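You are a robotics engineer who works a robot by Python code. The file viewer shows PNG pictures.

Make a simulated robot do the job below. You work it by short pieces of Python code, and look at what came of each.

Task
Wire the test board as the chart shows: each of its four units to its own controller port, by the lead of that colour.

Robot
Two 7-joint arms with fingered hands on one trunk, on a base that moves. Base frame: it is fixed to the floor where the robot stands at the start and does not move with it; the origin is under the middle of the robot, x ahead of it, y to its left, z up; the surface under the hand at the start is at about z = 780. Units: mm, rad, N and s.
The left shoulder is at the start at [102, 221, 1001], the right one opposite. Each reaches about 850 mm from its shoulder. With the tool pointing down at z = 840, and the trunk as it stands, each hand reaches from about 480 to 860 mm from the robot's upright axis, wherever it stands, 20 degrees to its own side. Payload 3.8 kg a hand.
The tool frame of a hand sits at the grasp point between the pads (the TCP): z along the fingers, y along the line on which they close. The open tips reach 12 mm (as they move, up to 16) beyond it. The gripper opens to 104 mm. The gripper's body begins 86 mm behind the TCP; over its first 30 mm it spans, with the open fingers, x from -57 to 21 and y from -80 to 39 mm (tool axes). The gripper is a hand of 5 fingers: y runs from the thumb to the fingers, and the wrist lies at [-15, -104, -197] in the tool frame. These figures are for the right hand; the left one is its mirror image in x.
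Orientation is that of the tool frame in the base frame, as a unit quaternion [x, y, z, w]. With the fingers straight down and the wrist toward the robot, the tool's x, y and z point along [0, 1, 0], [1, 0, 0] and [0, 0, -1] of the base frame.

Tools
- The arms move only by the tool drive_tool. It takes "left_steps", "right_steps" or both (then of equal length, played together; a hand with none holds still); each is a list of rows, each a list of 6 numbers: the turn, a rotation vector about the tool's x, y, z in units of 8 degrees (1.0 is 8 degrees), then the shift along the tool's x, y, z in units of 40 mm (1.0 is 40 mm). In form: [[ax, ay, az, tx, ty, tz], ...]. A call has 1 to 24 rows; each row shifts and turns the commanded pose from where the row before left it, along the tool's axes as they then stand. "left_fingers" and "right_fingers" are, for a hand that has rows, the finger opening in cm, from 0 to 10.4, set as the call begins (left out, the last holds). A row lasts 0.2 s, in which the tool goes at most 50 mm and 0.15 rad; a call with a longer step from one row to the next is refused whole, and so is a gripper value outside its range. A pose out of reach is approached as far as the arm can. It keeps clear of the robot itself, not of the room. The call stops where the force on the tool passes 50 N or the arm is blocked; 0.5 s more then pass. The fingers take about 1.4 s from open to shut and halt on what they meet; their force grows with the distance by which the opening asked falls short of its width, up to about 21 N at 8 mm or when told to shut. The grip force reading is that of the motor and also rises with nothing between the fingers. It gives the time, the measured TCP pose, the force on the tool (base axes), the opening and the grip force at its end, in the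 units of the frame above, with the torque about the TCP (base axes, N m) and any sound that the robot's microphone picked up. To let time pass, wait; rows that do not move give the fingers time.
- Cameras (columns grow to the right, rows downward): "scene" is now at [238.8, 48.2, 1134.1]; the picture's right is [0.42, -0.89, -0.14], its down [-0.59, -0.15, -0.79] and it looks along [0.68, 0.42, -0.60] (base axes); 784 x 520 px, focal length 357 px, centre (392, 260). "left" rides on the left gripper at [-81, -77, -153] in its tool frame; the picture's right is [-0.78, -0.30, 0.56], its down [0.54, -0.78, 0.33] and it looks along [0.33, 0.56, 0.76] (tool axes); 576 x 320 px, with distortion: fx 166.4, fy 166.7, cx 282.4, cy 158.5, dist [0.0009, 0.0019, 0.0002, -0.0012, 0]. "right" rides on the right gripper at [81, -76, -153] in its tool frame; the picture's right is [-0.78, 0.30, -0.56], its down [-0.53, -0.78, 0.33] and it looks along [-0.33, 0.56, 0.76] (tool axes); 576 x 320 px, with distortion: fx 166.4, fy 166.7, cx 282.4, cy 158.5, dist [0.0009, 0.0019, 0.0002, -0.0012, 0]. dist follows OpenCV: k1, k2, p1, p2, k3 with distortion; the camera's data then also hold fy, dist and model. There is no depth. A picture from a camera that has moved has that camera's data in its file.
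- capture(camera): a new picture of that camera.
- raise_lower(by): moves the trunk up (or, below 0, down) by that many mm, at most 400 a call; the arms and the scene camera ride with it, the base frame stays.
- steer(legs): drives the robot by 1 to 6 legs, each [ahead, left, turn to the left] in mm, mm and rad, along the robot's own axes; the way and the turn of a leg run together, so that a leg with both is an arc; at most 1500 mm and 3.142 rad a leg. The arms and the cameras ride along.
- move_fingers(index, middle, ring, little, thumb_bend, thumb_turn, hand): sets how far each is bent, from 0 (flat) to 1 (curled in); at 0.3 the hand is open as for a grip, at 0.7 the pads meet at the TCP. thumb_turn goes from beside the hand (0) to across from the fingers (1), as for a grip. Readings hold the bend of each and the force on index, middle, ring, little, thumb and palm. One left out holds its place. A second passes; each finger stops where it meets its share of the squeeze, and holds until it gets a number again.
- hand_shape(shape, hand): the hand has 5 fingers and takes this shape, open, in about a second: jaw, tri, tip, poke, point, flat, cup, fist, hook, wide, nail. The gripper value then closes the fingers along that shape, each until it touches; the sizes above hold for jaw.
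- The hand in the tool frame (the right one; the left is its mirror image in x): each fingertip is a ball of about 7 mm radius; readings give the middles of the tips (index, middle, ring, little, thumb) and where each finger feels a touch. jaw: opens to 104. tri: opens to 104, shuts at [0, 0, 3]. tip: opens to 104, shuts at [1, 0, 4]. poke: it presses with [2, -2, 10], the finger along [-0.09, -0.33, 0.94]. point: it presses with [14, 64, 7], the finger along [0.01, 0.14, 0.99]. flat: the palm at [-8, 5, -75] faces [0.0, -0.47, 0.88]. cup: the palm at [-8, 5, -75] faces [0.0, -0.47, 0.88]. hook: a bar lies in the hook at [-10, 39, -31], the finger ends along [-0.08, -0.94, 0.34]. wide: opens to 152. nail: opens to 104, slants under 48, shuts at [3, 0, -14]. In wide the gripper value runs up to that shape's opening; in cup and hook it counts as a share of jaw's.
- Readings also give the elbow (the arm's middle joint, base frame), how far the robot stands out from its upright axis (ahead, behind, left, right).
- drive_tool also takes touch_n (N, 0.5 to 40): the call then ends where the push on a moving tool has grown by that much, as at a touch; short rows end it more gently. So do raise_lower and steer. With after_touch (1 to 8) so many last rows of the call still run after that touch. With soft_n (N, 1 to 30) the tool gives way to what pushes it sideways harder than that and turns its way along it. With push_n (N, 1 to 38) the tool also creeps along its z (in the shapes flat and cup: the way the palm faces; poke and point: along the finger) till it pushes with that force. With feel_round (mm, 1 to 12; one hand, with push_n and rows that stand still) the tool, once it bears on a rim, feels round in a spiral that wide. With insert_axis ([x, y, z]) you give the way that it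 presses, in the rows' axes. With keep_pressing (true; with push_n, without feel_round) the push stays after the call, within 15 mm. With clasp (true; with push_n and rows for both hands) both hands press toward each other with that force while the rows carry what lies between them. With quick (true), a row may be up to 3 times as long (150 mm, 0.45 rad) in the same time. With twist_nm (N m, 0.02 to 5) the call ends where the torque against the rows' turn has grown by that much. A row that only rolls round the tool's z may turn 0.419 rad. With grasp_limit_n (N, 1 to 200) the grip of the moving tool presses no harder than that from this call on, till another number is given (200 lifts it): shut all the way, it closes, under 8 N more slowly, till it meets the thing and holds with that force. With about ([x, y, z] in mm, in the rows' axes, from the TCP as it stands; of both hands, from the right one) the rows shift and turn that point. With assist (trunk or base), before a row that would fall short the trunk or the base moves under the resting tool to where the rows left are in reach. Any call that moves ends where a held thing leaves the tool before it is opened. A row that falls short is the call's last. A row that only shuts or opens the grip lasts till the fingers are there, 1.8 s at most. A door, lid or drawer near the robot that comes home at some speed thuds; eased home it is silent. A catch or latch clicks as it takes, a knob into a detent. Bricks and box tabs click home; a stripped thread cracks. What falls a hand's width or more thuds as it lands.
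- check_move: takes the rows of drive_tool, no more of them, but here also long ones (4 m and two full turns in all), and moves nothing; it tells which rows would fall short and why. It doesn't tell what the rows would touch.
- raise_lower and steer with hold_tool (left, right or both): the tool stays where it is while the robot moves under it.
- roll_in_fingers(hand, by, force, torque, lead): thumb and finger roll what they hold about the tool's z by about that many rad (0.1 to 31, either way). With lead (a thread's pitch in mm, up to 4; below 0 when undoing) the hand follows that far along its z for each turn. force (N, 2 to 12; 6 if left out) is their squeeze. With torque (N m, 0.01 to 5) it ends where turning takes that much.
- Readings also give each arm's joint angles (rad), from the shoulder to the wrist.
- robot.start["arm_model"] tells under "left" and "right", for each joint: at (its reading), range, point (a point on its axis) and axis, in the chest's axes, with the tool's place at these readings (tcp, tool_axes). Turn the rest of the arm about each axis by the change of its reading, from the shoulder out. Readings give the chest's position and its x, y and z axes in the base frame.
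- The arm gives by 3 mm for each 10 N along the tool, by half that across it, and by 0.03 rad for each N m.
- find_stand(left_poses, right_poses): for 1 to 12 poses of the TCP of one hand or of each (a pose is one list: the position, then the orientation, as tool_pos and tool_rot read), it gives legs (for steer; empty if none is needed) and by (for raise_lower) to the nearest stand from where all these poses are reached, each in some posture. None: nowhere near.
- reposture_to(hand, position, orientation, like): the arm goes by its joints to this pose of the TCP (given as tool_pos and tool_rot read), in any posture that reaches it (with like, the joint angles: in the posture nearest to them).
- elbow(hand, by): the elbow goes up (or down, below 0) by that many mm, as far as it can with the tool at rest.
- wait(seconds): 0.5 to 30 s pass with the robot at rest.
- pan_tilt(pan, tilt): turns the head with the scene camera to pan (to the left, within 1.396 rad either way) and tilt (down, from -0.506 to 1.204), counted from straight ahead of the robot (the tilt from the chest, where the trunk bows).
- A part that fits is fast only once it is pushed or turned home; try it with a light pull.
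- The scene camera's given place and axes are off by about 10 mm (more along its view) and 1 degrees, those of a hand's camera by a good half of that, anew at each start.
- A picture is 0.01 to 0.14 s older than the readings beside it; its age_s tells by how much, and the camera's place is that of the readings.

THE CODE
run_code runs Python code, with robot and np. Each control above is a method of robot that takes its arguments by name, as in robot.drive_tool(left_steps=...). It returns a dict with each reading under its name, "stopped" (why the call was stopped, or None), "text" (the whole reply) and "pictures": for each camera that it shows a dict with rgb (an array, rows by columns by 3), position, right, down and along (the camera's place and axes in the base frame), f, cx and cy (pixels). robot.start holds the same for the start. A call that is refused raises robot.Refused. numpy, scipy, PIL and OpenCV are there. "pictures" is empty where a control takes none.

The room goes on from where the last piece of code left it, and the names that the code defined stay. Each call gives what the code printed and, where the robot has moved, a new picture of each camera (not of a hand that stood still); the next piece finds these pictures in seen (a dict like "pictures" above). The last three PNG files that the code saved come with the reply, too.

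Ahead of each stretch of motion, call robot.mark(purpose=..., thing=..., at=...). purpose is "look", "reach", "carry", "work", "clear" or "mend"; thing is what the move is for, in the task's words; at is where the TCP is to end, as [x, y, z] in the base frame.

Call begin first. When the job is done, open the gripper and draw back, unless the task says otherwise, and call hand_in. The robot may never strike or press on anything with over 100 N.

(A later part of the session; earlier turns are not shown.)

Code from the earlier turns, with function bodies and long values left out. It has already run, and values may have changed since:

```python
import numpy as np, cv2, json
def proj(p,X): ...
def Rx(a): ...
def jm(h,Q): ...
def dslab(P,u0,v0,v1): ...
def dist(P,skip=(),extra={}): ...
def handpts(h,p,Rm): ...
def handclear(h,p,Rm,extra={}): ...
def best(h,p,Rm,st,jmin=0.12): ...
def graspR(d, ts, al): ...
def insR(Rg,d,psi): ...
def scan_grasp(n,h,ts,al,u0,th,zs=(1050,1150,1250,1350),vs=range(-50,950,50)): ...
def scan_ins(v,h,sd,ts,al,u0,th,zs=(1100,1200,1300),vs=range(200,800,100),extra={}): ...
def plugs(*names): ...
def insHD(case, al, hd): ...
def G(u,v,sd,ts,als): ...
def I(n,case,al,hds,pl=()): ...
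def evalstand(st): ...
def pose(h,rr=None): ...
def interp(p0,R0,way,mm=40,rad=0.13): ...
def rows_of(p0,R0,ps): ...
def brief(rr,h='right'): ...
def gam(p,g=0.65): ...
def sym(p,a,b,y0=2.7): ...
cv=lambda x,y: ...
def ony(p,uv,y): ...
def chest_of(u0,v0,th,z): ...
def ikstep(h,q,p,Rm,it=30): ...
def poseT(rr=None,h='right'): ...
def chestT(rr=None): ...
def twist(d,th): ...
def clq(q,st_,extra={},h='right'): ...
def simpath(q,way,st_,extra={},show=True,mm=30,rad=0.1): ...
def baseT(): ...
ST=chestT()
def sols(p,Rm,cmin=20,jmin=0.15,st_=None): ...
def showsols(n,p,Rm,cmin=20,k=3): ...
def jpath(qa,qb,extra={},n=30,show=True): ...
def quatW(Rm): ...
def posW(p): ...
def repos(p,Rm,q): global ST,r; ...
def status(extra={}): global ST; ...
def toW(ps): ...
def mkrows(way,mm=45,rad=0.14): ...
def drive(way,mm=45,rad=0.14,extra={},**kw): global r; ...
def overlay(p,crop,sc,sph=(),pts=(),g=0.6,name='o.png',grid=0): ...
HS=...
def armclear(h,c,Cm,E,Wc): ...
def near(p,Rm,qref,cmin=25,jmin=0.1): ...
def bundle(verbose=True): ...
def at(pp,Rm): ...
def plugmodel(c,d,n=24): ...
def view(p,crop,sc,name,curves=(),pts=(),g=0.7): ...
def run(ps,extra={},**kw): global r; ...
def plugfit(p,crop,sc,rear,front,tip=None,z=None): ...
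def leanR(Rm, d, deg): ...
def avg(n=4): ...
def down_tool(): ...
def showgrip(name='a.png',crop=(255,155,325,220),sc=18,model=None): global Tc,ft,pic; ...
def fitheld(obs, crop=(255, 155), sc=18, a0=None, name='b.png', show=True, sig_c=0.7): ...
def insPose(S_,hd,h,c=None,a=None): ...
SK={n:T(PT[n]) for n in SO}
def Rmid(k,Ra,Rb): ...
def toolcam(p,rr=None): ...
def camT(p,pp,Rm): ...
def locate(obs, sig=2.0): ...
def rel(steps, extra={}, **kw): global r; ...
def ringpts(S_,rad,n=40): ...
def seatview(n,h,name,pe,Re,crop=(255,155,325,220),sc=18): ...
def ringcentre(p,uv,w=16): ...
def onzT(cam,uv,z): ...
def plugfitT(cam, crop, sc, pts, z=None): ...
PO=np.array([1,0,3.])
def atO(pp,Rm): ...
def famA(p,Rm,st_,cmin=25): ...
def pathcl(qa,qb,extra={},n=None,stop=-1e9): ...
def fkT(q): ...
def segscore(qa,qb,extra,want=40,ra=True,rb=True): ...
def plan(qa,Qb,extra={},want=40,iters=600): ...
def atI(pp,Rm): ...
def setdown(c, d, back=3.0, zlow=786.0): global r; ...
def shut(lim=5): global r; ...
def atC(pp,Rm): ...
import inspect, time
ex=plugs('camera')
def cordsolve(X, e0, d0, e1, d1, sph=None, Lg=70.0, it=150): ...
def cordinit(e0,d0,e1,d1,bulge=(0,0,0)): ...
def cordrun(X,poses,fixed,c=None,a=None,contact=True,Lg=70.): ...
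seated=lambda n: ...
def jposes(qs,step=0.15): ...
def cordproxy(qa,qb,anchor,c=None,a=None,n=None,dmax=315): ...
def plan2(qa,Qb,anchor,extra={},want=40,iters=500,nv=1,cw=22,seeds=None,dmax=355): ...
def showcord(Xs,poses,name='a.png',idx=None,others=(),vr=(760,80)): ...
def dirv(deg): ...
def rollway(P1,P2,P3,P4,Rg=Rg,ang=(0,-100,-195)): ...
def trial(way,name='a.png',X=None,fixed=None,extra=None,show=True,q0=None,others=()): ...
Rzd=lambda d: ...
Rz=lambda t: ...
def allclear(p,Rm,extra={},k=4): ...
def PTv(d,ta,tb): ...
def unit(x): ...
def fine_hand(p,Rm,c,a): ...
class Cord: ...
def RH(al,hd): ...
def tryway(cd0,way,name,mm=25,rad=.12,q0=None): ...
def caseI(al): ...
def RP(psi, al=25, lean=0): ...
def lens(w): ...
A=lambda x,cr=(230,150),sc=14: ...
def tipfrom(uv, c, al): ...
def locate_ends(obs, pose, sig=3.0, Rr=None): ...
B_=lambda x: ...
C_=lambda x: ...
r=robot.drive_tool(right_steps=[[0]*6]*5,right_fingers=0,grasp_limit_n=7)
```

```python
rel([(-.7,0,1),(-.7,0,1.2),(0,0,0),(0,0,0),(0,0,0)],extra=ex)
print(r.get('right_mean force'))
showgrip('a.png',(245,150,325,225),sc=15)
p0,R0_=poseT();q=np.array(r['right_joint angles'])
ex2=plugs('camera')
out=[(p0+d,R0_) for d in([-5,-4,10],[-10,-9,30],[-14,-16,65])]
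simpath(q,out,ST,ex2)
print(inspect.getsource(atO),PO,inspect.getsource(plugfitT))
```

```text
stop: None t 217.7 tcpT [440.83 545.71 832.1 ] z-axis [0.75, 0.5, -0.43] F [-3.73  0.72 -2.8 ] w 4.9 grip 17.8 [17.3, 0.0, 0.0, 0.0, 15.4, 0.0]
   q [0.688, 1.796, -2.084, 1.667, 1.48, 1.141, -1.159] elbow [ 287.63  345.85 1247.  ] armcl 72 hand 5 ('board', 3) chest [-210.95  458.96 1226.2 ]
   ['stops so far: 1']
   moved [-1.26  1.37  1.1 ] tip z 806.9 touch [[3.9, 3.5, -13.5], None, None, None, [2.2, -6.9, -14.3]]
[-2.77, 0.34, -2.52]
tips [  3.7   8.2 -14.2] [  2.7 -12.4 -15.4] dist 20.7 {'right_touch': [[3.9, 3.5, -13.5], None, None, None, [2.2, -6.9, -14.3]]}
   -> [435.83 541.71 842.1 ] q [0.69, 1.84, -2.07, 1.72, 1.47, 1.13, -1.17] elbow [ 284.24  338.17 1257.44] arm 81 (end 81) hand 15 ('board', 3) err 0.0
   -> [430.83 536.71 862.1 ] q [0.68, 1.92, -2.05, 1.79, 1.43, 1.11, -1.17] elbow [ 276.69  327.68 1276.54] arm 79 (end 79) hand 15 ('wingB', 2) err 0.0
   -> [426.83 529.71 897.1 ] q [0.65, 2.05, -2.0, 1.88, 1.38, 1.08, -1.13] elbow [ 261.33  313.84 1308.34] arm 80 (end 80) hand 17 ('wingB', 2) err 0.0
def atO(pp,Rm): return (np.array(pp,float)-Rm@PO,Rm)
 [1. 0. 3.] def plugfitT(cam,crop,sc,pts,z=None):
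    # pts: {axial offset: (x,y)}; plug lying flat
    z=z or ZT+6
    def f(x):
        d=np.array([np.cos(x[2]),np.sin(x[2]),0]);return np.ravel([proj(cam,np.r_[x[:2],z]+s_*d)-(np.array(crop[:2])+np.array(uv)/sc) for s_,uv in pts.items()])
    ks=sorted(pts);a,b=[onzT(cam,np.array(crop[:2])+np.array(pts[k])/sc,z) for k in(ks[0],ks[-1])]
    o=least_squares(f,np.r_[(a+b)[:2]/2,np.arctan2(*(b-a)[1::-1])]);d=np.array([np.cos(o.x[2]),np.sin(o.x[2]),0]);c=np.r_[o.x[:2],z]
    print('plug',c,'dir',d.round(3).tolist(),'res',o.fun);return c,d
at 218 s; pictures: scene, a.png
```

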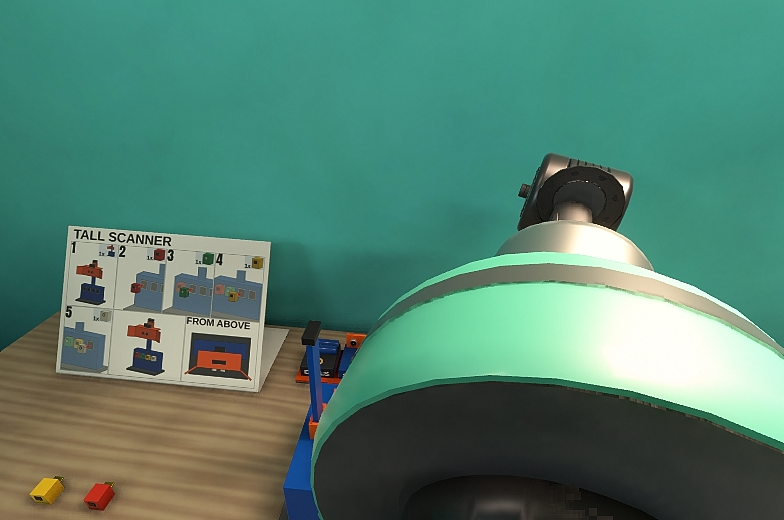

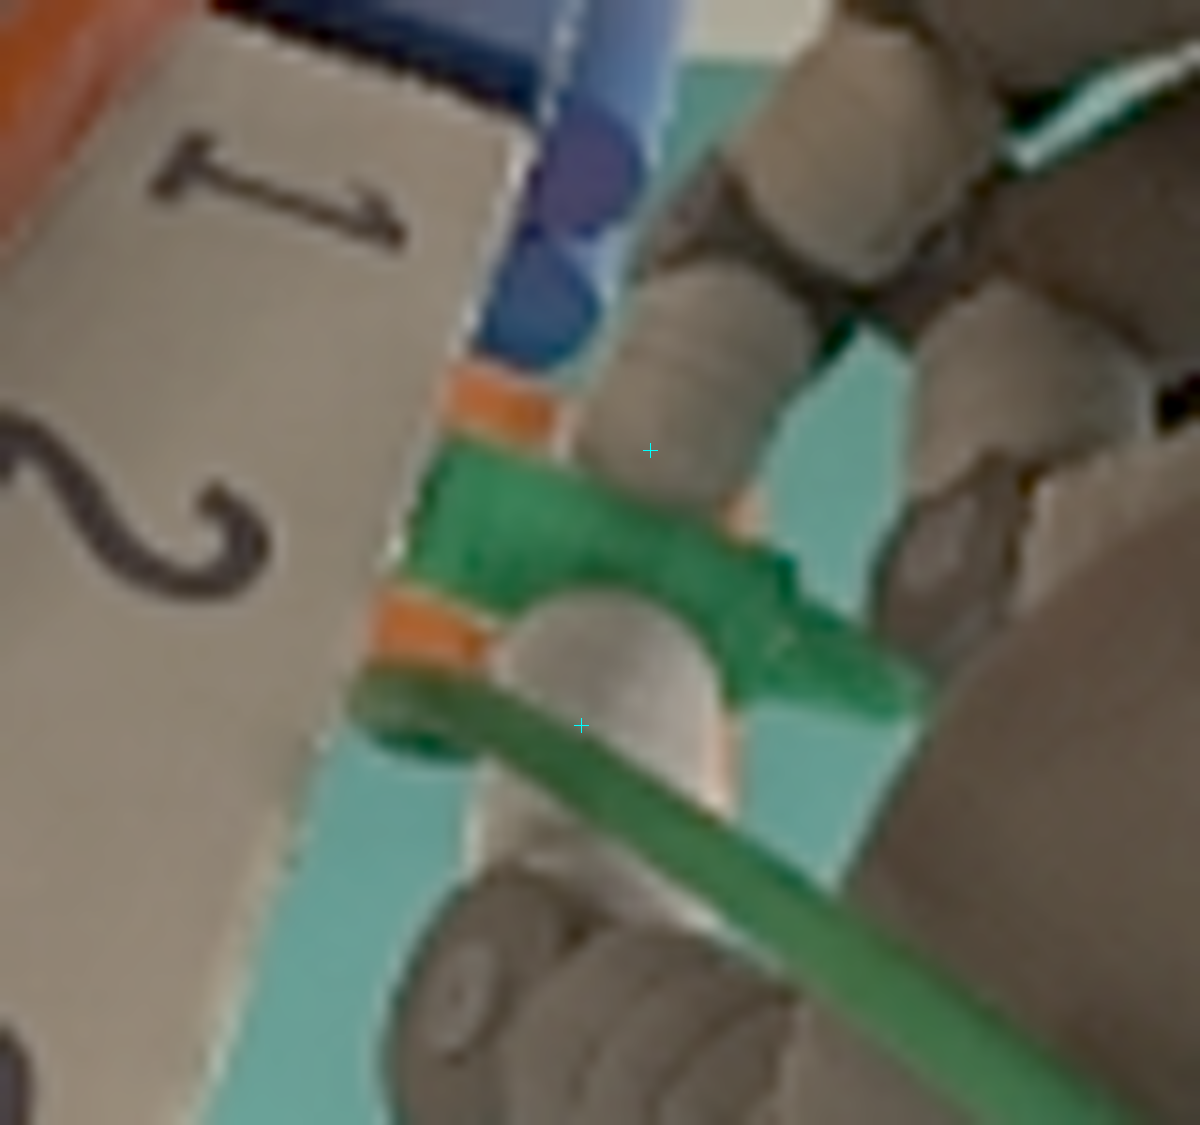

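```python
robot.mark(purpose='clear',thing='green plug in port 1',at=posW(np.array([405,510,935.])))
w4=(np.array([400,505,940.]),RP(-125,-48,-10))
simpath(q,out+[w4],ST,plugs('camera','p1'))
ps=[(p0,R0_)]*3+interp(p0,R0_,out[:1],6)+interp(*out[0],out[1:],12)+interp(*out[-1],[w4],18,.1)
ex=plugs('camera','p1')
run(ps,extra=ex,right_fingers=2.4,grasp_limit_n=200)
```

```text
-> [435.83 541.71 842.1 ] q [0.69, 1.84, -2.07, 1.72, 1.47, 1.13, -1.17] elbow [ 284.24  338.17 1257.44] arm 81 (end 81) hand 4 ('pl_p1', 10) err 0.0
   -> [430.83 536.71 862.1 ] q [0.68, 1.92, -2.05, 1.79, 1.43, 1.11, -1.17] elbow [ 276.69  327.68 1276.54] arm 79 (end 79) hand 10 ('pl_p1', 9) err 0.0
   -> [426.83 529.71 897.1 ] q [0.65, 2.05, -2.0, 1.88, 1.38, 1.08, -1.13] elbow [ 261.33  313.84 1308.34] arm 80 (end 80) hand 17 ('wingB', 2) err 0.0
   -> [400. 505. 940.] q [0.3, 2.3, -1.68, 1.92, 0.85, 0.96, -0.74] elbow [ 233.87  349.53 1391.45] arm 89 (end 139) hand 24 ('wingB', 1) err 0.0
stop: None t 222.5 tcpT [401.45 504.47 942.2 ] z-axis [0.52, 0.54, -0.66] F [-0.47 -0.83  0.6 ] w 24.6 grip 0.1 [0.1, 0.1, 0.1, 0.0, 0.0, 0.0]
   q [0.279, 2.304, -1.669, 1.913, 0.852, 0.976, -0.737] elbow [ 231.72  351.21 1396.9 ] armcl 142 hand 49 ('wingB', 1) chest [-211.6   459.29 1225.8 ]
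   ['stops so far: 1']
   pinch [393.68 494.43 950.56] err [ 1.45 -0.53  2.2 ] rot 0.004
at 222 s; pictures: scene, right
```

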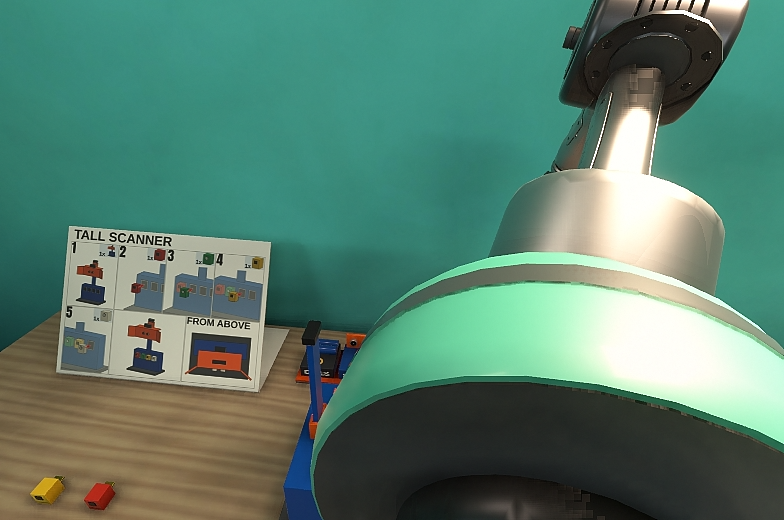

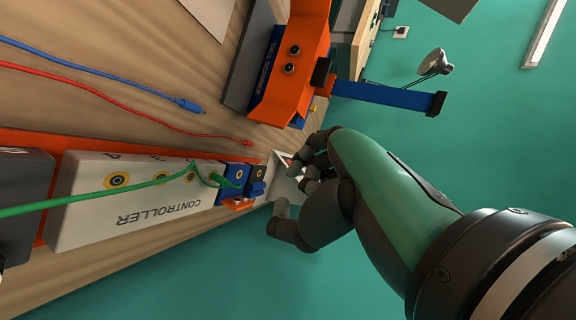

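```python
pic=avg();p0,R0_=poseT();cam=camT(pic,p0,R0_);camG1=cam
view(cam,(0,100,300,260),5,'a.png',pts=[SK[n] for n in SK],g=0.6)
view(cam,(140,140,270,215),11,'b.png',pts=[SK[n] for n in SK],g=0.6)
```

```text
at 222 s; pictures: a.png, b.png
```

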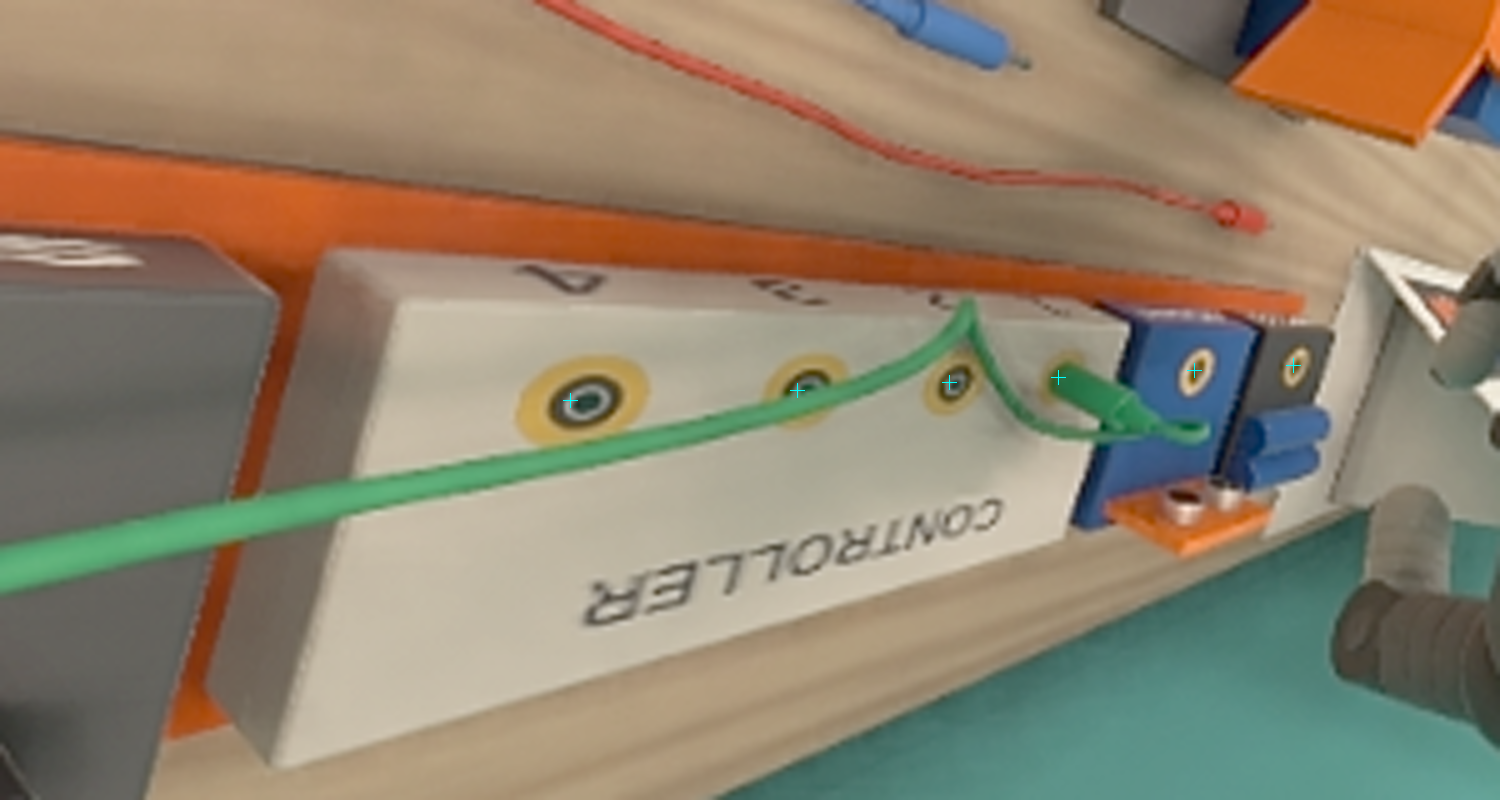

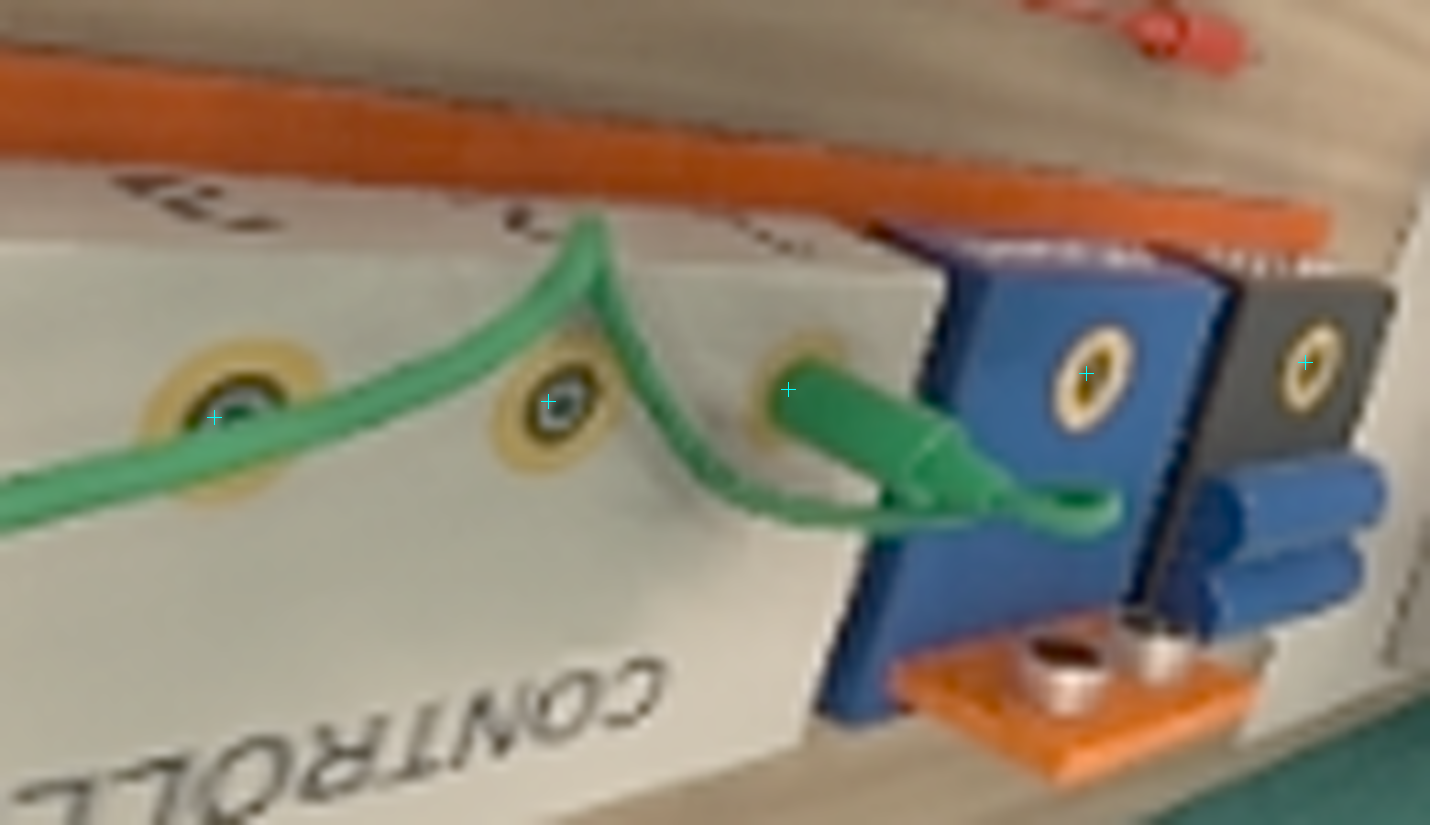

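```python
ob=dict(p4=A((587,402),(0,100),5),p2=A((562,403),(140,140),11),sonar=A((1094,380),(140,140),11),cells=A((1312,367),(140,140),11))
pe,Re=locate(ob,sig=3);camG1=camT(pic,pe,Re)
view(camG1,(160,85,220,125),20,'a.png',plugmodel(np.array([341,493,788.]),np.array([0,1.,0])),g=0.6)
for al in (25,30,35):
  for ln in (0,-10):
    w=at([341,490,789],RP(-90,-al,ln));print(al,ln,allclear(*w,ex,4),'cam',(w[0]+w[1]@HS[17,:3]).round(0));showsols('  ',*w)
for al in (15,20,25,30):
    c,a=caseI(al)
    for hd in (120,135,150,160):
        pI,RI=insPose(SK['servo'],hd,-13,c,a);Q,cl,E=sols(pI,RI,0);m=Q[:,2]<0 if len(Q) else []
        s=''
        if len(Q) and m.any():
            sc=np.where(m,np.minimum(cl,60)/60+np.minimum(jm('right',Q),.4)/.4,-9);i=sc.argmax();s='%s cl %.0f'%(Q[i].round(2).tolist(),cl[i])
        print(al,hd,allclear(pI,RI,ex,3),s)
```

```text
shift [-0.54 -2.16 -0.15 -1.65  0.11  1.64] res [-0.08  0.    0.16  0.16  0.03 -0.23 -0.13 -0.03]
25 0 [(-1.9, 'table', 3), (7.8, 'wingB', 8), (13.3, 'plate', 3), (13.4, 'board', 4)] cam [423. 352. 888.]
   33
     [-0.65, 1.87, -0.84, 1.44, 0.37, 1.09, -0.49] cl 74 E [ 303.76  435.82 1259.04] 25
     [-0.86, 1.94, -0.74, 1.44, -2.62, -1.12, 2.57] cl 74 E [ 303.78  461.09 1257.36] 8
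25 -10 [(-5.6, 'table', 0), (7.8, 'wingB', 8), (14.5, 'plate', 3), (22.7, 'board', 4)] cam [405. 352. 901.]
   71
     [-0.59, 1.97, -0.94, 1.62, 0.53, 0.87, -0.68] cl 95 E [ 299.49  449.52 1285.26] 44
     [-0.79, 2.04, -0.85, 1.62, -2.44, -0.93, 2.36] cl 95 E [ 298.55  477.66 1281.7 ] 27
30 0 [(-2.0, 'table', 3), (12.3, 'wingB', 8), (13.1, 'board', 4), (13.3, 'plate', 3)] cam [423. 344. 875.]
   28
     [-0.61, 1.83, -0.89, 1.42, 0.41, 1.13, -0.58] cl 62 E [ 303.92  426.   1252.95] 21
     [-0.85, 1.9, -0.76, 1.42, -2.59, -1.17, 2.48] cl 62 E [ 304.77  450.88 1251.28] 7
30 -10 [(-5.8, 'table', 0), (12.3, 'wingB', 8), (14.5, 'plate', 3), (21.9, 'board', 4)] cam [407. 344. 888.]
   66
     [-0.55, 1.93, -0.99, 1.6, 0.57, 0.92, -0.78] cl 85 E [ 300.68  438.91 1279.08] 43
     [-0.77, 2.0, -0.88, 1.6, -2.41, -0.98, 2.27] cl 85 E [ 300.72  466.68 1275.56] 23
35 0 [(-2.1, 'table', 3), (12.9, 'board', 4), (13.3, 'plate', 3), (17.0, 'wingB', 8)] cam [423. 337. 862.]
   24
     [-0.57, 1.79, -0.93, 1.39, 0.45, 1.17, -0.67] cl 51 E [ 303.79  416.58 1245.38] 17
     [-0.85, 1.86, -0.76, 1.39, -2.55, -1.22, 2.39] cl 51 E [ 305.38  440.92 1243.73] 7
35 -10 [(-6.1, 'table', 0), (14.5, 'plate', 3), (17.0, 'wingB', 8), (21.1, 'board', 4)] cam [409. 337. 875.]
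   66
     [-0.65, 1.92, -0.96, 1.57, 0.68, 1.01, -0.92] cl 75 E [ 302.34  442.33 1270.12] 42
     [-0.65, 1.92, -0.96, 1.57, -2.46, -1.01, 2.22] cl 75 E [ 302.34  442.33 1270.12] 24
15 120 [(-28.6, 'pl_p1', 20), (-8.0, 'board', 10), (-7.1, 'fservo', 3)] 
15 135 [(-7.1, 'wingB', 20), (-2.1, 'board', 10), (0.3, 'fservo', 3)] 
15 150 [(-42.0, 'wingB', 20), (-12.4, 'scanor', 20), (-0.7, 'board', 9)] 
15 160 [(-20.7, 'wingB', 20), (-0.6, 'board', 9), (2.3, 'scanor', 20)] 
20 120 [(-31.4, 'pl_p1', 20), (-7.8, 'board', 10), (-7.2, 'fservo', 3)] 
20 135 [(-4.7, 'wingB', 20), (-0.9, 'board', 10), (0.2, 'fservo', 3)] 
20 150 [(-40.3, 'wingB', 20), (-9.3, 'scanor', 20), (1.1, 'board', 9)] 
20 160 [(-19.6, 'wingB', 20), (1.2, 'board', 9), (3.4, 'scanor', 20)] 
25 120 [(-26.3, 'pl_p1', 20), (-7.3, 'fservo', 3), (-7.1, 'board', 10)] [1.02, 1.42, -2.04, 1.22, 1.55, -1.71, -2.1] cl 5
25 135 [(-1.3, 'wingB', 20), (-0.0, 'fservo', 3), (0.2, 'board', 10)] 
25 150 [(-38.0, 'wingB', 20), (-4.9, 'scanor', 20), (2.9, 'board', 9)] 
25 160 [(-17.9, 'wingB', 20), (3.1, 'board', 9), (5.1, 'scanor', 20)] 
30 120 [(-14.4, 'pl_p1', 20), (-7.4, 'fservo', 3), (-5.1, 'board', 10)] [1.23, 1.46, -2.24, 1.26, 1.58, -1.66, -2.15] cl 15
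30 135 [(-0.2, 'fservo', 3), (1.4, 'board', 10), (3.9, 'wingB', 20)] [1.12, 1.56, -2.1, 1.5, 1.29, -1.64, -2.11] cl 4
30 150 [(-31.3, 'wingB', 20), (1.9, 'scanor', 20), (4.8, 'board', 9)] 
30 160 [(-14.4, 'wingB', 20), (5.0, 'board', 9), (8.2, 'scanor', 20)]
at 222 s; pictures: a.png
```

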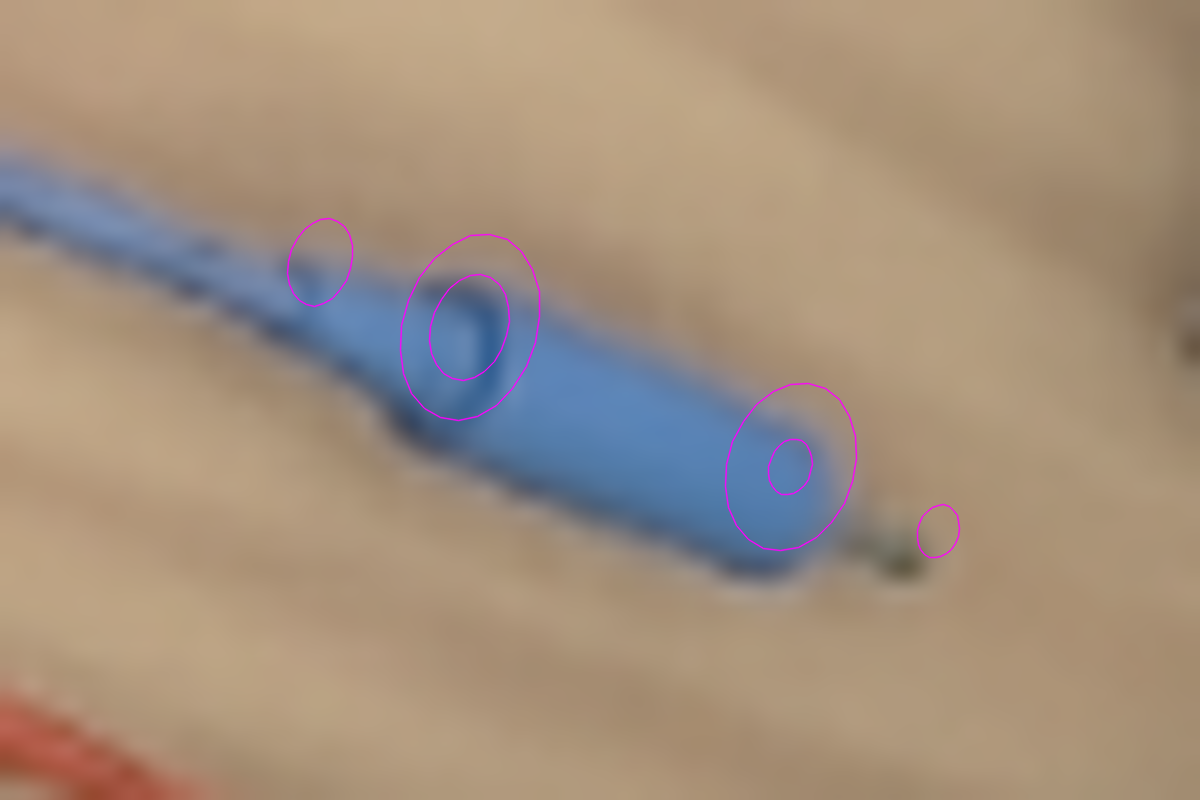

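```python
def caseII(al):
    a=np.array([np.cos(np.radians(al)),0,np.sin(np.radians(al))]);return np.array([2.3,-1.5,-13.5])+2.5*a,a
def scanins(n,occ,st=None,als=(20,28),hmin=3,cases=(1,2)):
    e=plugs(*occ)
    for cs_ in cases:
        for al in als:
            c,a=(caseI if cs_==1 else caseII)(al)
            for hd in range(80,285,5):
                pI,RI=insPose(SK[n],hd,-13,c,a);cc=allclear(pI,RI,e,5);cb=[x for x in cc if x[1]=='board'];cc=[x for x in cc if x[1]!='board']
                if cc[0][0]<hmin or (cb and cb[0][0]<-1): continue
                Q,cl,E=sols(pI,RI,0,0.1,st);s='no arm'
                if len(Q):
                    sc=np.minimum(cl,60)/60+np.minimum(jm('right',Q),.4)/.4-0.3*(Q[:,2]>0);i=sc.argmax();s='%s cl %.0f'%(Q[i].round(2).tolist(),cl[i])
                print(n,'case',cs_,al,hd if hd<=180 else hd-360,cc[:2],s)
scanins('servo',['camera','p1'])
scanins('p2',['camera','p1','servo'])
scanins('cells',['camera','p1','p2','servo'])
scanins('sonar',['camera','p1','p2','servo'])
```

```text
2.15, 1.56, -1.19, -1.72, 2.0] cl 16
servo case 2 20 -160 [(4.1, 'table', 17), (10.2, 'pl_camera', 4)] no arm
servo case 2 20 -155 [(4.1, 'table', 17), (5.8, 'pl_camera', 4)] [0.19, 1.54, -2.23, 1.42, -1.3, -1.79, 2.04] cl 37
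servo case 2 28 140 [(6.7, 'fservo', 0), (7.4, 'rib2', 20)] [-0.71, 1.87, -0.98, 2.03, -0.15, -1.45, 2.06] cl 8
servo case 2 28 145 [(9.5, 'fservo', 0), (22.9, 'rib2', 17)] [-0.73, 1.86, -1.01, 2.02, -0.25, -1.48, 2.08] cl 23
servo case 2 28 150 [(12.3, 'fservo', 0), (24.9, 'cbase', 17)] [-0.55, 1.82, -1.19, 2.0, -0.39, -1.48, 2.04] cl 26
servo case 2 28 155 [(15.2, 'fservo', 0), (24.9, 'cbase', 17)] [-0.6, 1.81, -1.19, 1.98, -0.49, -1.51, 2.06] cl 28
servo case 2 28 160 [(18.0, 'fservo', 0), (24.9, 'cbase', 17)] [-0.67, 1.8, -1.17, 1.95, -0.58, -1.53, 2.08] cl 30
servo case 2 28 165 [(20.9, 'fservo', 0), (24.9, 'cbase', 17)] [-0.5, 1.77, -1.36, 1.91, -0.7, -1.53, 2.06] cl 32
servo case 2 28 170 [(23.7, 'fservo', 0), (24.9, 'cbase', 17)] [-0.63, 1.76, -1.28, 1.87, -0.78, -1.57, 2.09] cl 36
servo case 2 28 175 [(25.0, 'cbase', 17), (26.4, 'fservo', 0)] [-0.47, 1.74, -1.45, 1.83, -0.89, -1.57, 2.08] cl 38
servo case 2 28 180 [(25.8, 'cbase', 17), (27.9, 'table', 17)] [-0.31, 1.72, -1.62, 1.78, -1.0, -1.57, 2.08] cl 29
servo case 2 28 -175 [(23.8, 'pl_camera', 4), (24.7, 'rib1', 20)] [-0.15, 1.71, -1.79, 1.72, -1.1, -1.57, 2.08] cl 24
servo case 2 28 -170 [(18.7, 'pl_camera', 4), (23.1, 'fservo', 3)] [0.01, 1.7, -1.96, 1.66, -1.2, -1.58, 2.09] cl 24
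servo case 2 28 -165 [(13.8, 'pl_camera', 4), (20.1, 'fservo', 3)] [0.18, 1.68, -2.13, 1.6, -1.29, -1.59, 2.1] cl 29
servo case 2 28 -160 [(9.3, 'pl_camera', 4), (17.1, 'fservo', 3)] [-0.15, 1.65, -1.85, 1.54, 1.82, 1.64, -1.02] cl 37
servo case 2 28 -155 [(5.5, 'pl_camera', 4), (14.1, 'fservo', 3)] [0.04, 1.63, -2.06, 1.47, 1.74, 1.66, -1.01] cl 49
servo case 2 28 -150 [(3.3, 'pl_camera', 4), (10.9, 'fservo', 3)] [0.35, 1.61, -2.37, 1.39, -1.48, -1.68, 2.14] cl 63
p2 case 1 20 135 [(6.5, 'pl_p1', 3), (7.3, 'plate', 11)] [1.32, 1.06, -2.36, 1.11, 1.57, -1.8, -2.04] cl 24
p2 case 1 20 140 [(3.6, 'pl_p1', 3), (5.8, 'wingB', 13)] [1.21, 0.02, 2.15, 1.21, 0.32, 1.16, 0.38] cl 8
p2 case 1 28 130 [(6.5, 'pl_p1', 4), (13.9, 'plate', 11)] [1.35, 1.12, -2.31, 1.11, 1.63, -1.78, -2.13] cl 38
p2 case 1 28 135 [(6.7, 'pl_p1', 3), (10.8, 'wingB', 12)] [1.32, 1.17, -2.23, 1.21, -1.64, 1.79, 1.03] cl 36
p2 case 1 28 140 [(3.9, 'pl_p1', 3), (7.0, 'wingB', 12)] [1.37, 1.19, -2.28, 1.29, 1.44, -1.77, -2.1] cl 19
p2 case 2 20 -160 [(4.1, 'table', 17), (5.0, 'pl_p1', 0)] [-0.48, 1.75, -1.19, 1.77, -1.2, -1.46, 1.81] cl 60
p2 case 2 20 -155 [(4.1, 'table', 17), (7.7, 'pl_p1', 0)] [-0.67, 1.76, -1.04, 1.71, -1.26, -1.5, 1.86] cl 70
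p2 case 2 20 -150 [(4.1, 'table', 17), (10.4, 'pl_p1', 0)] [-0.63, 1.74, -1.09, 1.65, -1.36, -1.5, 1.89] cl 73
p2 case 2 20 -145 [(4.1, 'table', 17), (13.1, 'pl_p1', 0)] [-0.61, 1.73, -1.12, 1.59, -1.46, -1.51, 1.92] cl 64
p2 case 2 20 -140 [(4.1, 'table', 17), (14.4, 'pl_servo', 16)] [-0.62, 1.71, -1.11, 1.52, -1.55, -1.52, 1.95] cl 56
p2 case 2 20 -135 [(3.4, 'pl_servo', 16), (4.1, 'table', 17)] [-0.67, 1.69, -1.06, 1.45, -1.64, -1.54, 1.98] cl 50
p2 case 2 20 -85 [(4.1, 'table', 17), (4.5, 'wall', 20)] no arm
p2 case 2 28 -160 [(5.0, 'pl_p1', 0), (27.9, 'table', 17)] [-0.61, 1.85, -1.1, 1.8, -1.18, -1.4, 1.96] cl 64
p2 case 2 28 -155 [(7.7, 'pl_p1', 0), (27.9, 'table', 17)] [-0.57, 1.83, -1.15, 1.75, -1.29, -1.39, 1.98] cl 76
p2 case 2 28 -150 [(10.4, 'pl_p1', 0), (27.9, 'table', 17)] [-0.73, 1.84, -1.04, 1.69, -1.35, -1.45, 2.02] cl 85
p2 case 2 28 -145 [(13.1, 'pl_p1', 0), (27.1, 'pl_servo', 16)] [-0.73, 1.82, -1.05, 1.63, -1.44, -1.45, 2.04] cl 79
p2 case 2 28 -140 [(15.2, 'pl_p1', 7), (17.8, 'pl_servo', 16)] [-0.74, 1.81, -1.04, 1.57, -1.54, -1.47, 2.07] cl 71
p2 case 2 28 -135 [(9.5, 'pl_servo', 16), (17.3, 'pl_p1', 7)] [-0.56, 1.77, -1.17, 1.5, -1.68, -1.44, 2.1] cl 61
p2 case 2 28 -130 [(3.0, 'pl_servo', 16), (19.4, 'pl_p1', 7)] [-0.62, 1.75, -1.12, 1.43, -1.76, -1.47, 2.12] cl 50
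p2 case 2 28 -85 [(5.6, 'wall', 20), (14.0, 'fservo', 17)] [-0.34, 1.3, -0.59, 0.54, 0.03, 1.84, -0.65] cl 5
cells case 1 20 150 [(5.3, 'fcells', 3), (9.9, 'table', 8)] no arm
cells case 1 20 155 [(8.3, 'fcells', 3), (9.9, 'table', 8)] [1.08, 0.0, 1.79, 0.62, 0.49, 1.53, 0.36] cl 46
cells case 1 20 160 [(9.9, 'table', 8), (11.3, 'fcells', 3)] [1.25, -0.03, 2.19, 0.8, 0.04, 1.35, 0.47] cl 52
cells case 1 20 165 [(9.9, 'table', 8), (14.4, 'fcells', 3)] [1.3, -0.08, 2.26, 0.94, -0.08, 1.22, 0.51] cl 52
cells case 1 20 170 [(9.9, 'table', 8), (15.3, 'plate', 11)] [1.32, -0.14, 2.27, 1.06, -0.14, 1.1, 0.54] cl 52
cells case 1 20 175 [(9.9, 'table', 8), (15.6, 'plate', 11)] [1.37, -0.16, 2.34, 1.16, -0.3, 0.99, 0.62] cl 52
cells case 1 20 180 [(9.9, 'table', 8), (15.1, 'plate', 7)] [1.39, -0.19, 2.35, 1.26, -0.39, 0.89, 0.68] cl 52
cells case 1 20 -175 [(9.9, 'table', 8), (13.7, 'plate', 8)] [1.4, -0.22, 2.37, 1.34, 2.63, -0.8, -2.38] cl 52
cells case 1 20 -170 [(9.9, 'table', 8), (11.6, 'plate', 8)] [1.42, -0.24, 2.39, 1.42, 2.49, -0.72, -2.26] cl 52
cells case 1 20 -165 [(9.2, 'plate', 8), (9.9, 'table', 8)] [1.42, -0.26, 2.4, 1.49, 2.31, -0.66, -2.12] cl 40
cells case 1 20 -160 [(3.3, 'scanbody', 15), (6.8, 'plate', 8)] [1.43, -0.26, 2.42, 1.55, 2.1, -0.62, -1.94] cl 22
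cells case 1 28 150 [(5.1, 'fcells', 3), (17.2, 'table', 8)] [1.12, 0.05, 1.79, 0.6, 0.62, 1.58, 0.26] cl 34
cells case 1 28 155 [(8.0, 'fcells', 3), (17.2, 'table', 8)] [1.26, -0.0, 2.11, 0.78, 0.24, 1.39, 0.31] cl 57
cells case 1 28 160 [(11.0, 'fcells', 3), (17.2, 'table', 8)] [1.31, -0.06, 2.18, 0.92, 0.13, 1.26, 0.32] cl 74
cells case 1 28 165 [(14.2, 'fcells', 3), (17.2, 'table', 8)] [1.37, -0.1, 2.25, 1.04, 0.01, 1.13, 0.35] cl 76
cells case 1 28 170 [(17.2, 'table', 8), (17.3, 'fcells', 3)] [1.39, -0.15, 2.26, 1.14, -0.04, 1.01, 0.36] cl 76
cells case 1 28 175 [(17.2, 'table', 8), (20.5, 'fcells', 3)] [1.44, -0.17, 2.33, 1.24, -0.19, 0.91, 0.44] cl 76
cells case 1 28 180 [(17.2, 'table', 8), (20.5, 'plate', 7)] [1.45, -0.2, 2.35, 1.33, -0.28, 0.8, 0.49] cl 76
cells case 1 28 -175 [(17.2, 'table', 8), (20.0, 'plate', 7)] [1.47, -0.23, 2.36, 1.41, -0.39, 0.7, 0.56] cl 74
cells case 1 28 -170 [(17.2, 'table', 8), (19.3, 'plate', 8)] [1.48, -0.25, 2.38, 1.48, 2.6, -0.62, -2.47] cl 58
cells case 1 28 -165 [(14.9, 'scanbody', 15), (16.9, 'fcells', 0)] [1.49, -0.26, 2.39, 1.55, 2.41, -0.54, -2.32] cl 42
cells case 1 28 -160 [(4.8, 'scanbody', 15), (14.1, 'fcells', 0)] [1.5, -0.27, 2.41, 1.61, 2.17, -0.49, -2.12] cl 25
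cells case 2 20 140 [(4.1, 'table', 17), (4.2, 'fcells', 0)] [1.52, -0.26, 2.42, 1.65, 1.48, -0.6, 2.04] cl 16
cells case 2 28 140 [(4.2, 'fcells', 0), (12.0, 'tower', 20)] [1.58, -0.25, 2.41, 1.72, 1.25, -0.5, 2.29] cl 12
sonar case 1 20 140 [(8.0, 'fcells', 3), (8.6, 'plate', 11)] [1.03, 0.05, 1.74, 0.73, 0.7, 1.61, 0.33] cl 14
sonar case 1 20 145 [(7.9, 'fcells', 3), (9.8, 'plate', 11)] [1.18, 0.01, 2.05, 0.88, 0.33, 1.42, 0.41] cl 29
sonar case 1 20 150 [(8.8, 'fcells', 3), (9.9, 'table', 8)] [1.25, -0.03, 2.18, 1.0, 0.16, 1.28, 0.46] cl 43
sonar case 1 20 155 [(9.9, 'table', 8), (10.4, 'fcells', 3)] [1.3, -0.06, 2.24, 1.11, 0.04, 1.16, 0.5] cl 52
sonar case 1 20 160 [(9.9, 'table', 8), (11.3, 'scanbody', 15)] [1.32, -0.11, 2.25, 1.2, -0.02, 1.05, 0.52] cl 52
sonar case 1 28 135 [(6.9, 'chart2', 20), (9.0, 'fcells', 3)] [1.15, 0.12, 1.92, 0.73, 0.62, 1.6, 0.29] cl 7
sonar case 1 28 140 [(8.0, 'fcells', 3), (12.6, 'fsonar', 3)] [0.98, -0.0, 1.54, 0.87, 0.98, 1.6, 0.12] cl 21
sonar case 1 28 145 [(7.9, 'fcells', 3), (15.3, 'fsonar', 3)] [1.3, 0.02, 2.16, 0.99, 0.29, 1.32, 0.31] cl 35
sonar case 1 28 150 [(8.7, 'fcells', 3), (17.3, 'table', 8)] [1.32, -0.05, 2.16, 1.1, 0.25, 1.2, 0.3] cl 49
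sonar case 1 28 155 [(10.2, 'fcells', 3), (17.3, 'table', 8)] [1.36, -0.08, 2.23, 1.2, 0.14, 1.08, 0.33] cl 63
sonar case 1 28 160 [(12.3, 'fcells', 3), (12.9, 'scanbody', 15)] [1.38, -0.12, 2.24, 1.28, 0.09, 0.97, 0.34] cl 63
at 222 s; pictures: none, as the robot has not moved
```

```python
p0,R0_=poseT();q=np.array(r['right_joint angles'])
way=[at([370,330,945],RP(-105,-10,-12)),at([348,150,905],RP(-92,20,-4)),at([344,86,825],RP(-90,27,0))]
qh=simpath(q,way,ST,ex);qg=simpath(qh,[at([344,86,789],RP(-90,27,0))],ST,ex)
showsols('G',*at([344,86,789],RP(-90,27,0)))
Q,cl,E=sols(*at([344,86,789],RP(-90,27,0)),0);m=Q[:,5]>0;print(np.c_[Q[m],cl[m],E[m]][::3].round(2))
```

```text
-> [373.39 334.13 930.78] q [-0.16, 2.3, -1.65, 1.74, 0.43, 1.1, -0.47] elbow [ 251.62  426.89 1392.64] arm 124 (end 124) hand 64 ('wingB', 1) err 0.0
   -> [348.14 147.02 890.1 ] q [-0.44, 1.97, -1.65, 1.44, 0.13, 1.03, -0.35] elbow [ 295.11  419.51 1298.62] arm 109 (end 109) hand 52 ('rib1', 1) err 0.0
   -> [343.2   81.24 810.59] q [-0.5, 1.6, -1.57, 1.07, -0.04, 1.05, -0.2] elbow [ 295.04  367.79 1206.4 ] arm 84 (end 84) hand 35 ('table', 3) err 0.0
   -> [343.2   81.24 774.59] q [-0.46, 1.49, -1.54, 0.94, -0.11, 1.07, -0.14] elbow [ 287.09  353.28 1176.15] arm 56 (end 56) hand -1 ('table', 3) err 0.0
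G 7
     [-0.16, 1.48, -1.89, 0.94, -0.04, 1.07, -0.17] cl 56 E [ 288.19  358.72 1172.76] 7
[[   0.15    1.47   -2.26    0.94    0.04    1.07   -0.2    56.48  289.37  365.27 1168.46]
 [  -0.89    1.47   -1.04    0.94   -0.2     1.08   -0.1    56.48  284.78  345.16 1180.18]
 [   2.01    1.69    2.41    0.94   -0.28    1.09   -0.07   56.48  282.56  338.2  1183.25]]
at 222 s; pictures: none, as the robot has not moved
```

```python
robot.mark(purpose='reach',thing='blue lead, right plug',at=posW(at([344,86,789],RP(-90,27,0))[0]))
way[-1]=at([344,86,818],RP(-90,27,0))
ps=interp(p0,R0_,way[:2],38,.12)+interp(*way[1],way[2:],24,.1);print(len(ps))
run(ps,extra=ex,right_fingers=2.2)
pic=avg();cam=camT(pic,*poseT());print(proj(cam,np.array([344,83,788.])))
view(cam,(230,150,330,240),12,'a.png',plugmodel(np.array([344,83,788.]),np.array([0,-1.,0])),g=0.6)
```

```text
17
stop: None t 226.3 tcpT [343.84  82.41 802.8 ] z-axis [0.0, -0.45, -0.89] F [ 0.61 -0.53  0.1 ] w 22.3 grip 0.1 [0.0, 0.0, 0.0, 0.0, 0.1, 0.0]
   q [-0.464, 1.581, -1.587, 1.047, -0.052, 1.059, -0.19] elbow [ 294.55  364.17 1197.9 ] armcl 78 hand 26 ('table', 3) chest [-211.21  458.71 1225.5 ]
   ['stops so far: 1']
   pinch [344.63  87.08 817.24] err [ 0.64  1.17 -0.79] rot 0.007
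[279.51 195.88]
at 226 s; pictures: scene, right, a.png
```

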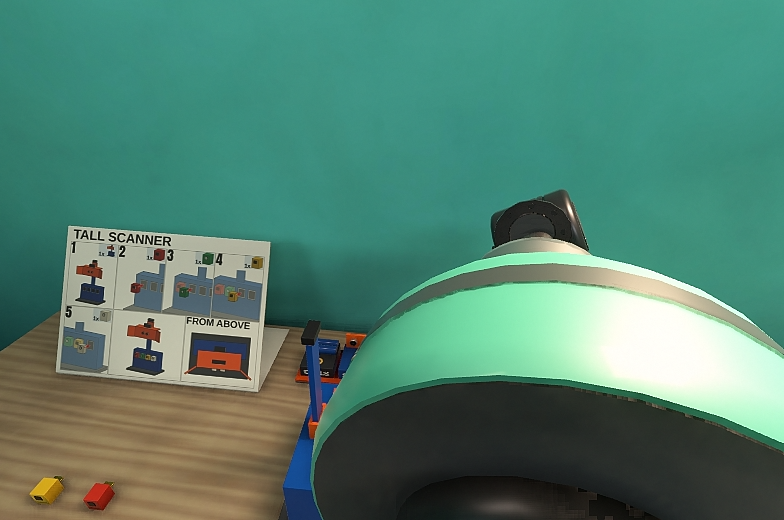

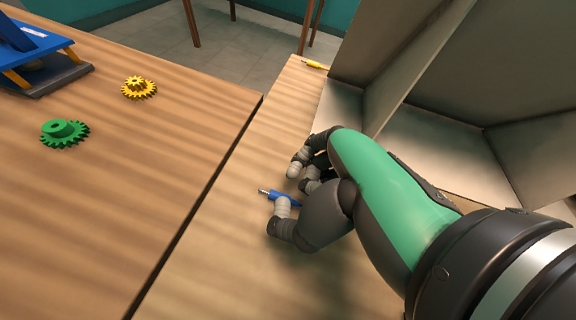

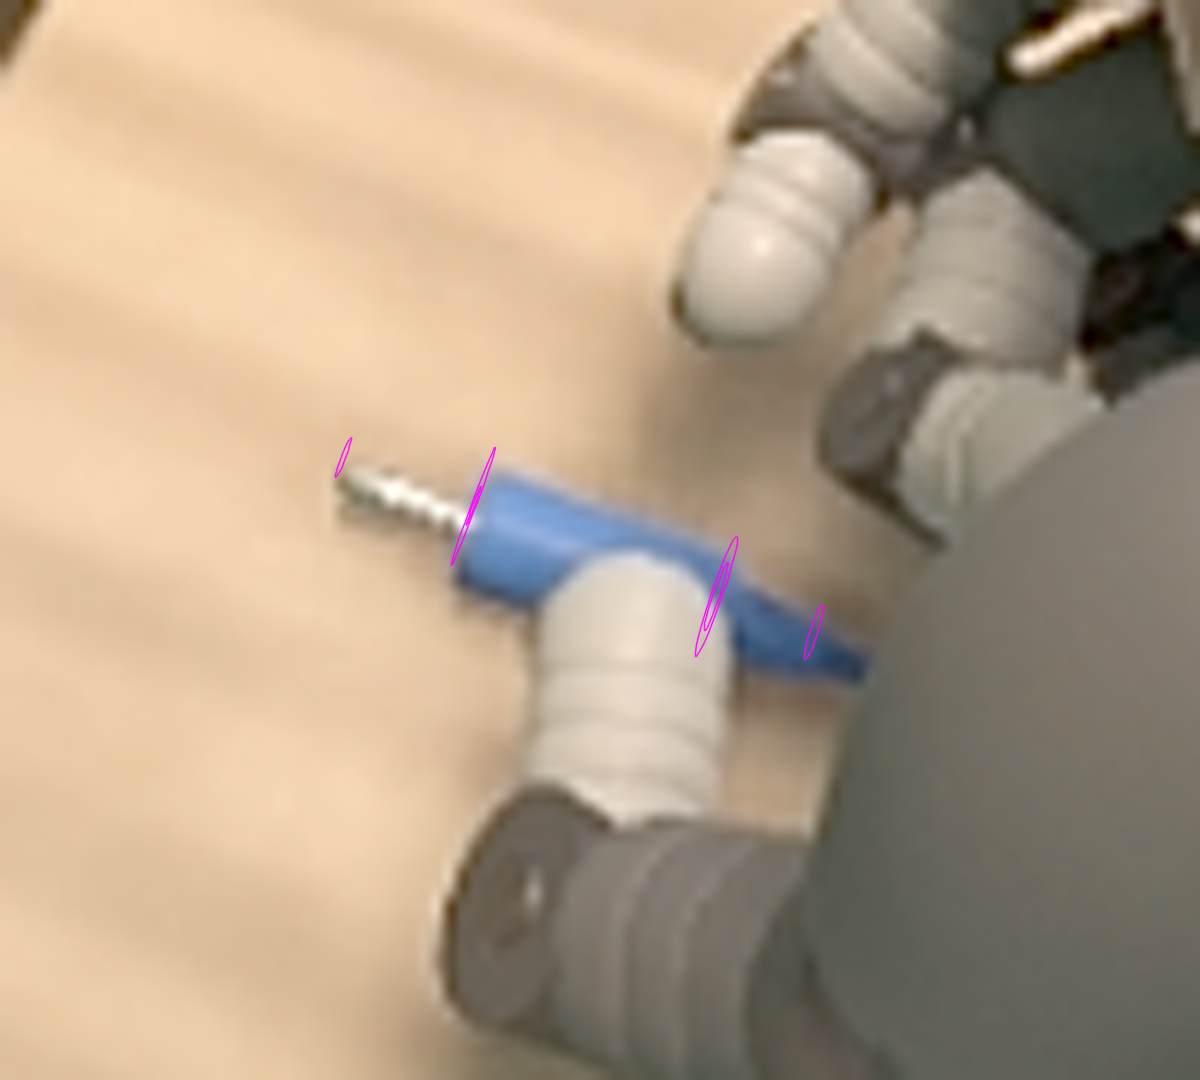

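```python
c,d=plugfitT(cam,(230,150),12,{25.5:(340,478),12.5:(478,523),-12.5:(722,610),-22.5:(815,648)})
setdown(c,d)
showgrip('a.png',(250,155,320,220))
```

```text
plug [345.53  83.66 788.  ] dir [0.015, -1.0, 0.0] res [ 0.56  0.05 -0.38  0.06 -0.32  0.09  0.13 -0.16]
shift [ 1.76 -0.41 -0.  ] 20.179916708472547
stop: None t 229.6 tcpT [345.66  80.73 774.3 ] z-axis [0.0, -0.45, -0.89] F [ 0.59 -0.62  2.3 ] w 22.4 grip 0.0 [0.9, 0.1, 0.0, 0.0, 0.9, 0.0]
   q [-0.442, 1.477, -1.566, 0.92, -0.093, 1.084, -0.15] elbow [ 287.89  351.91 1172.9 ] armcl 57 hand -2 ('table', 3) chest [-211.62  459.19 1225.5 ]
   ['stops so far: 1']
   moved [  1.81  -1.68 -28.5 ] tip z 788.7 touch [[-2.2, 21.3, -8.0], None, None, None, [-2.2, -20.6, -7.2]]
tips [  1.8  18.8 -13.9] [  2.3 -18.6 -15.1] dist 37.4 {'right_touch': [[-2.2, 21.3, -8.0], None, None, None, [-2.2, -20.6, -7.2]]}
at 230 s; pictures: scene, right, a.png
```

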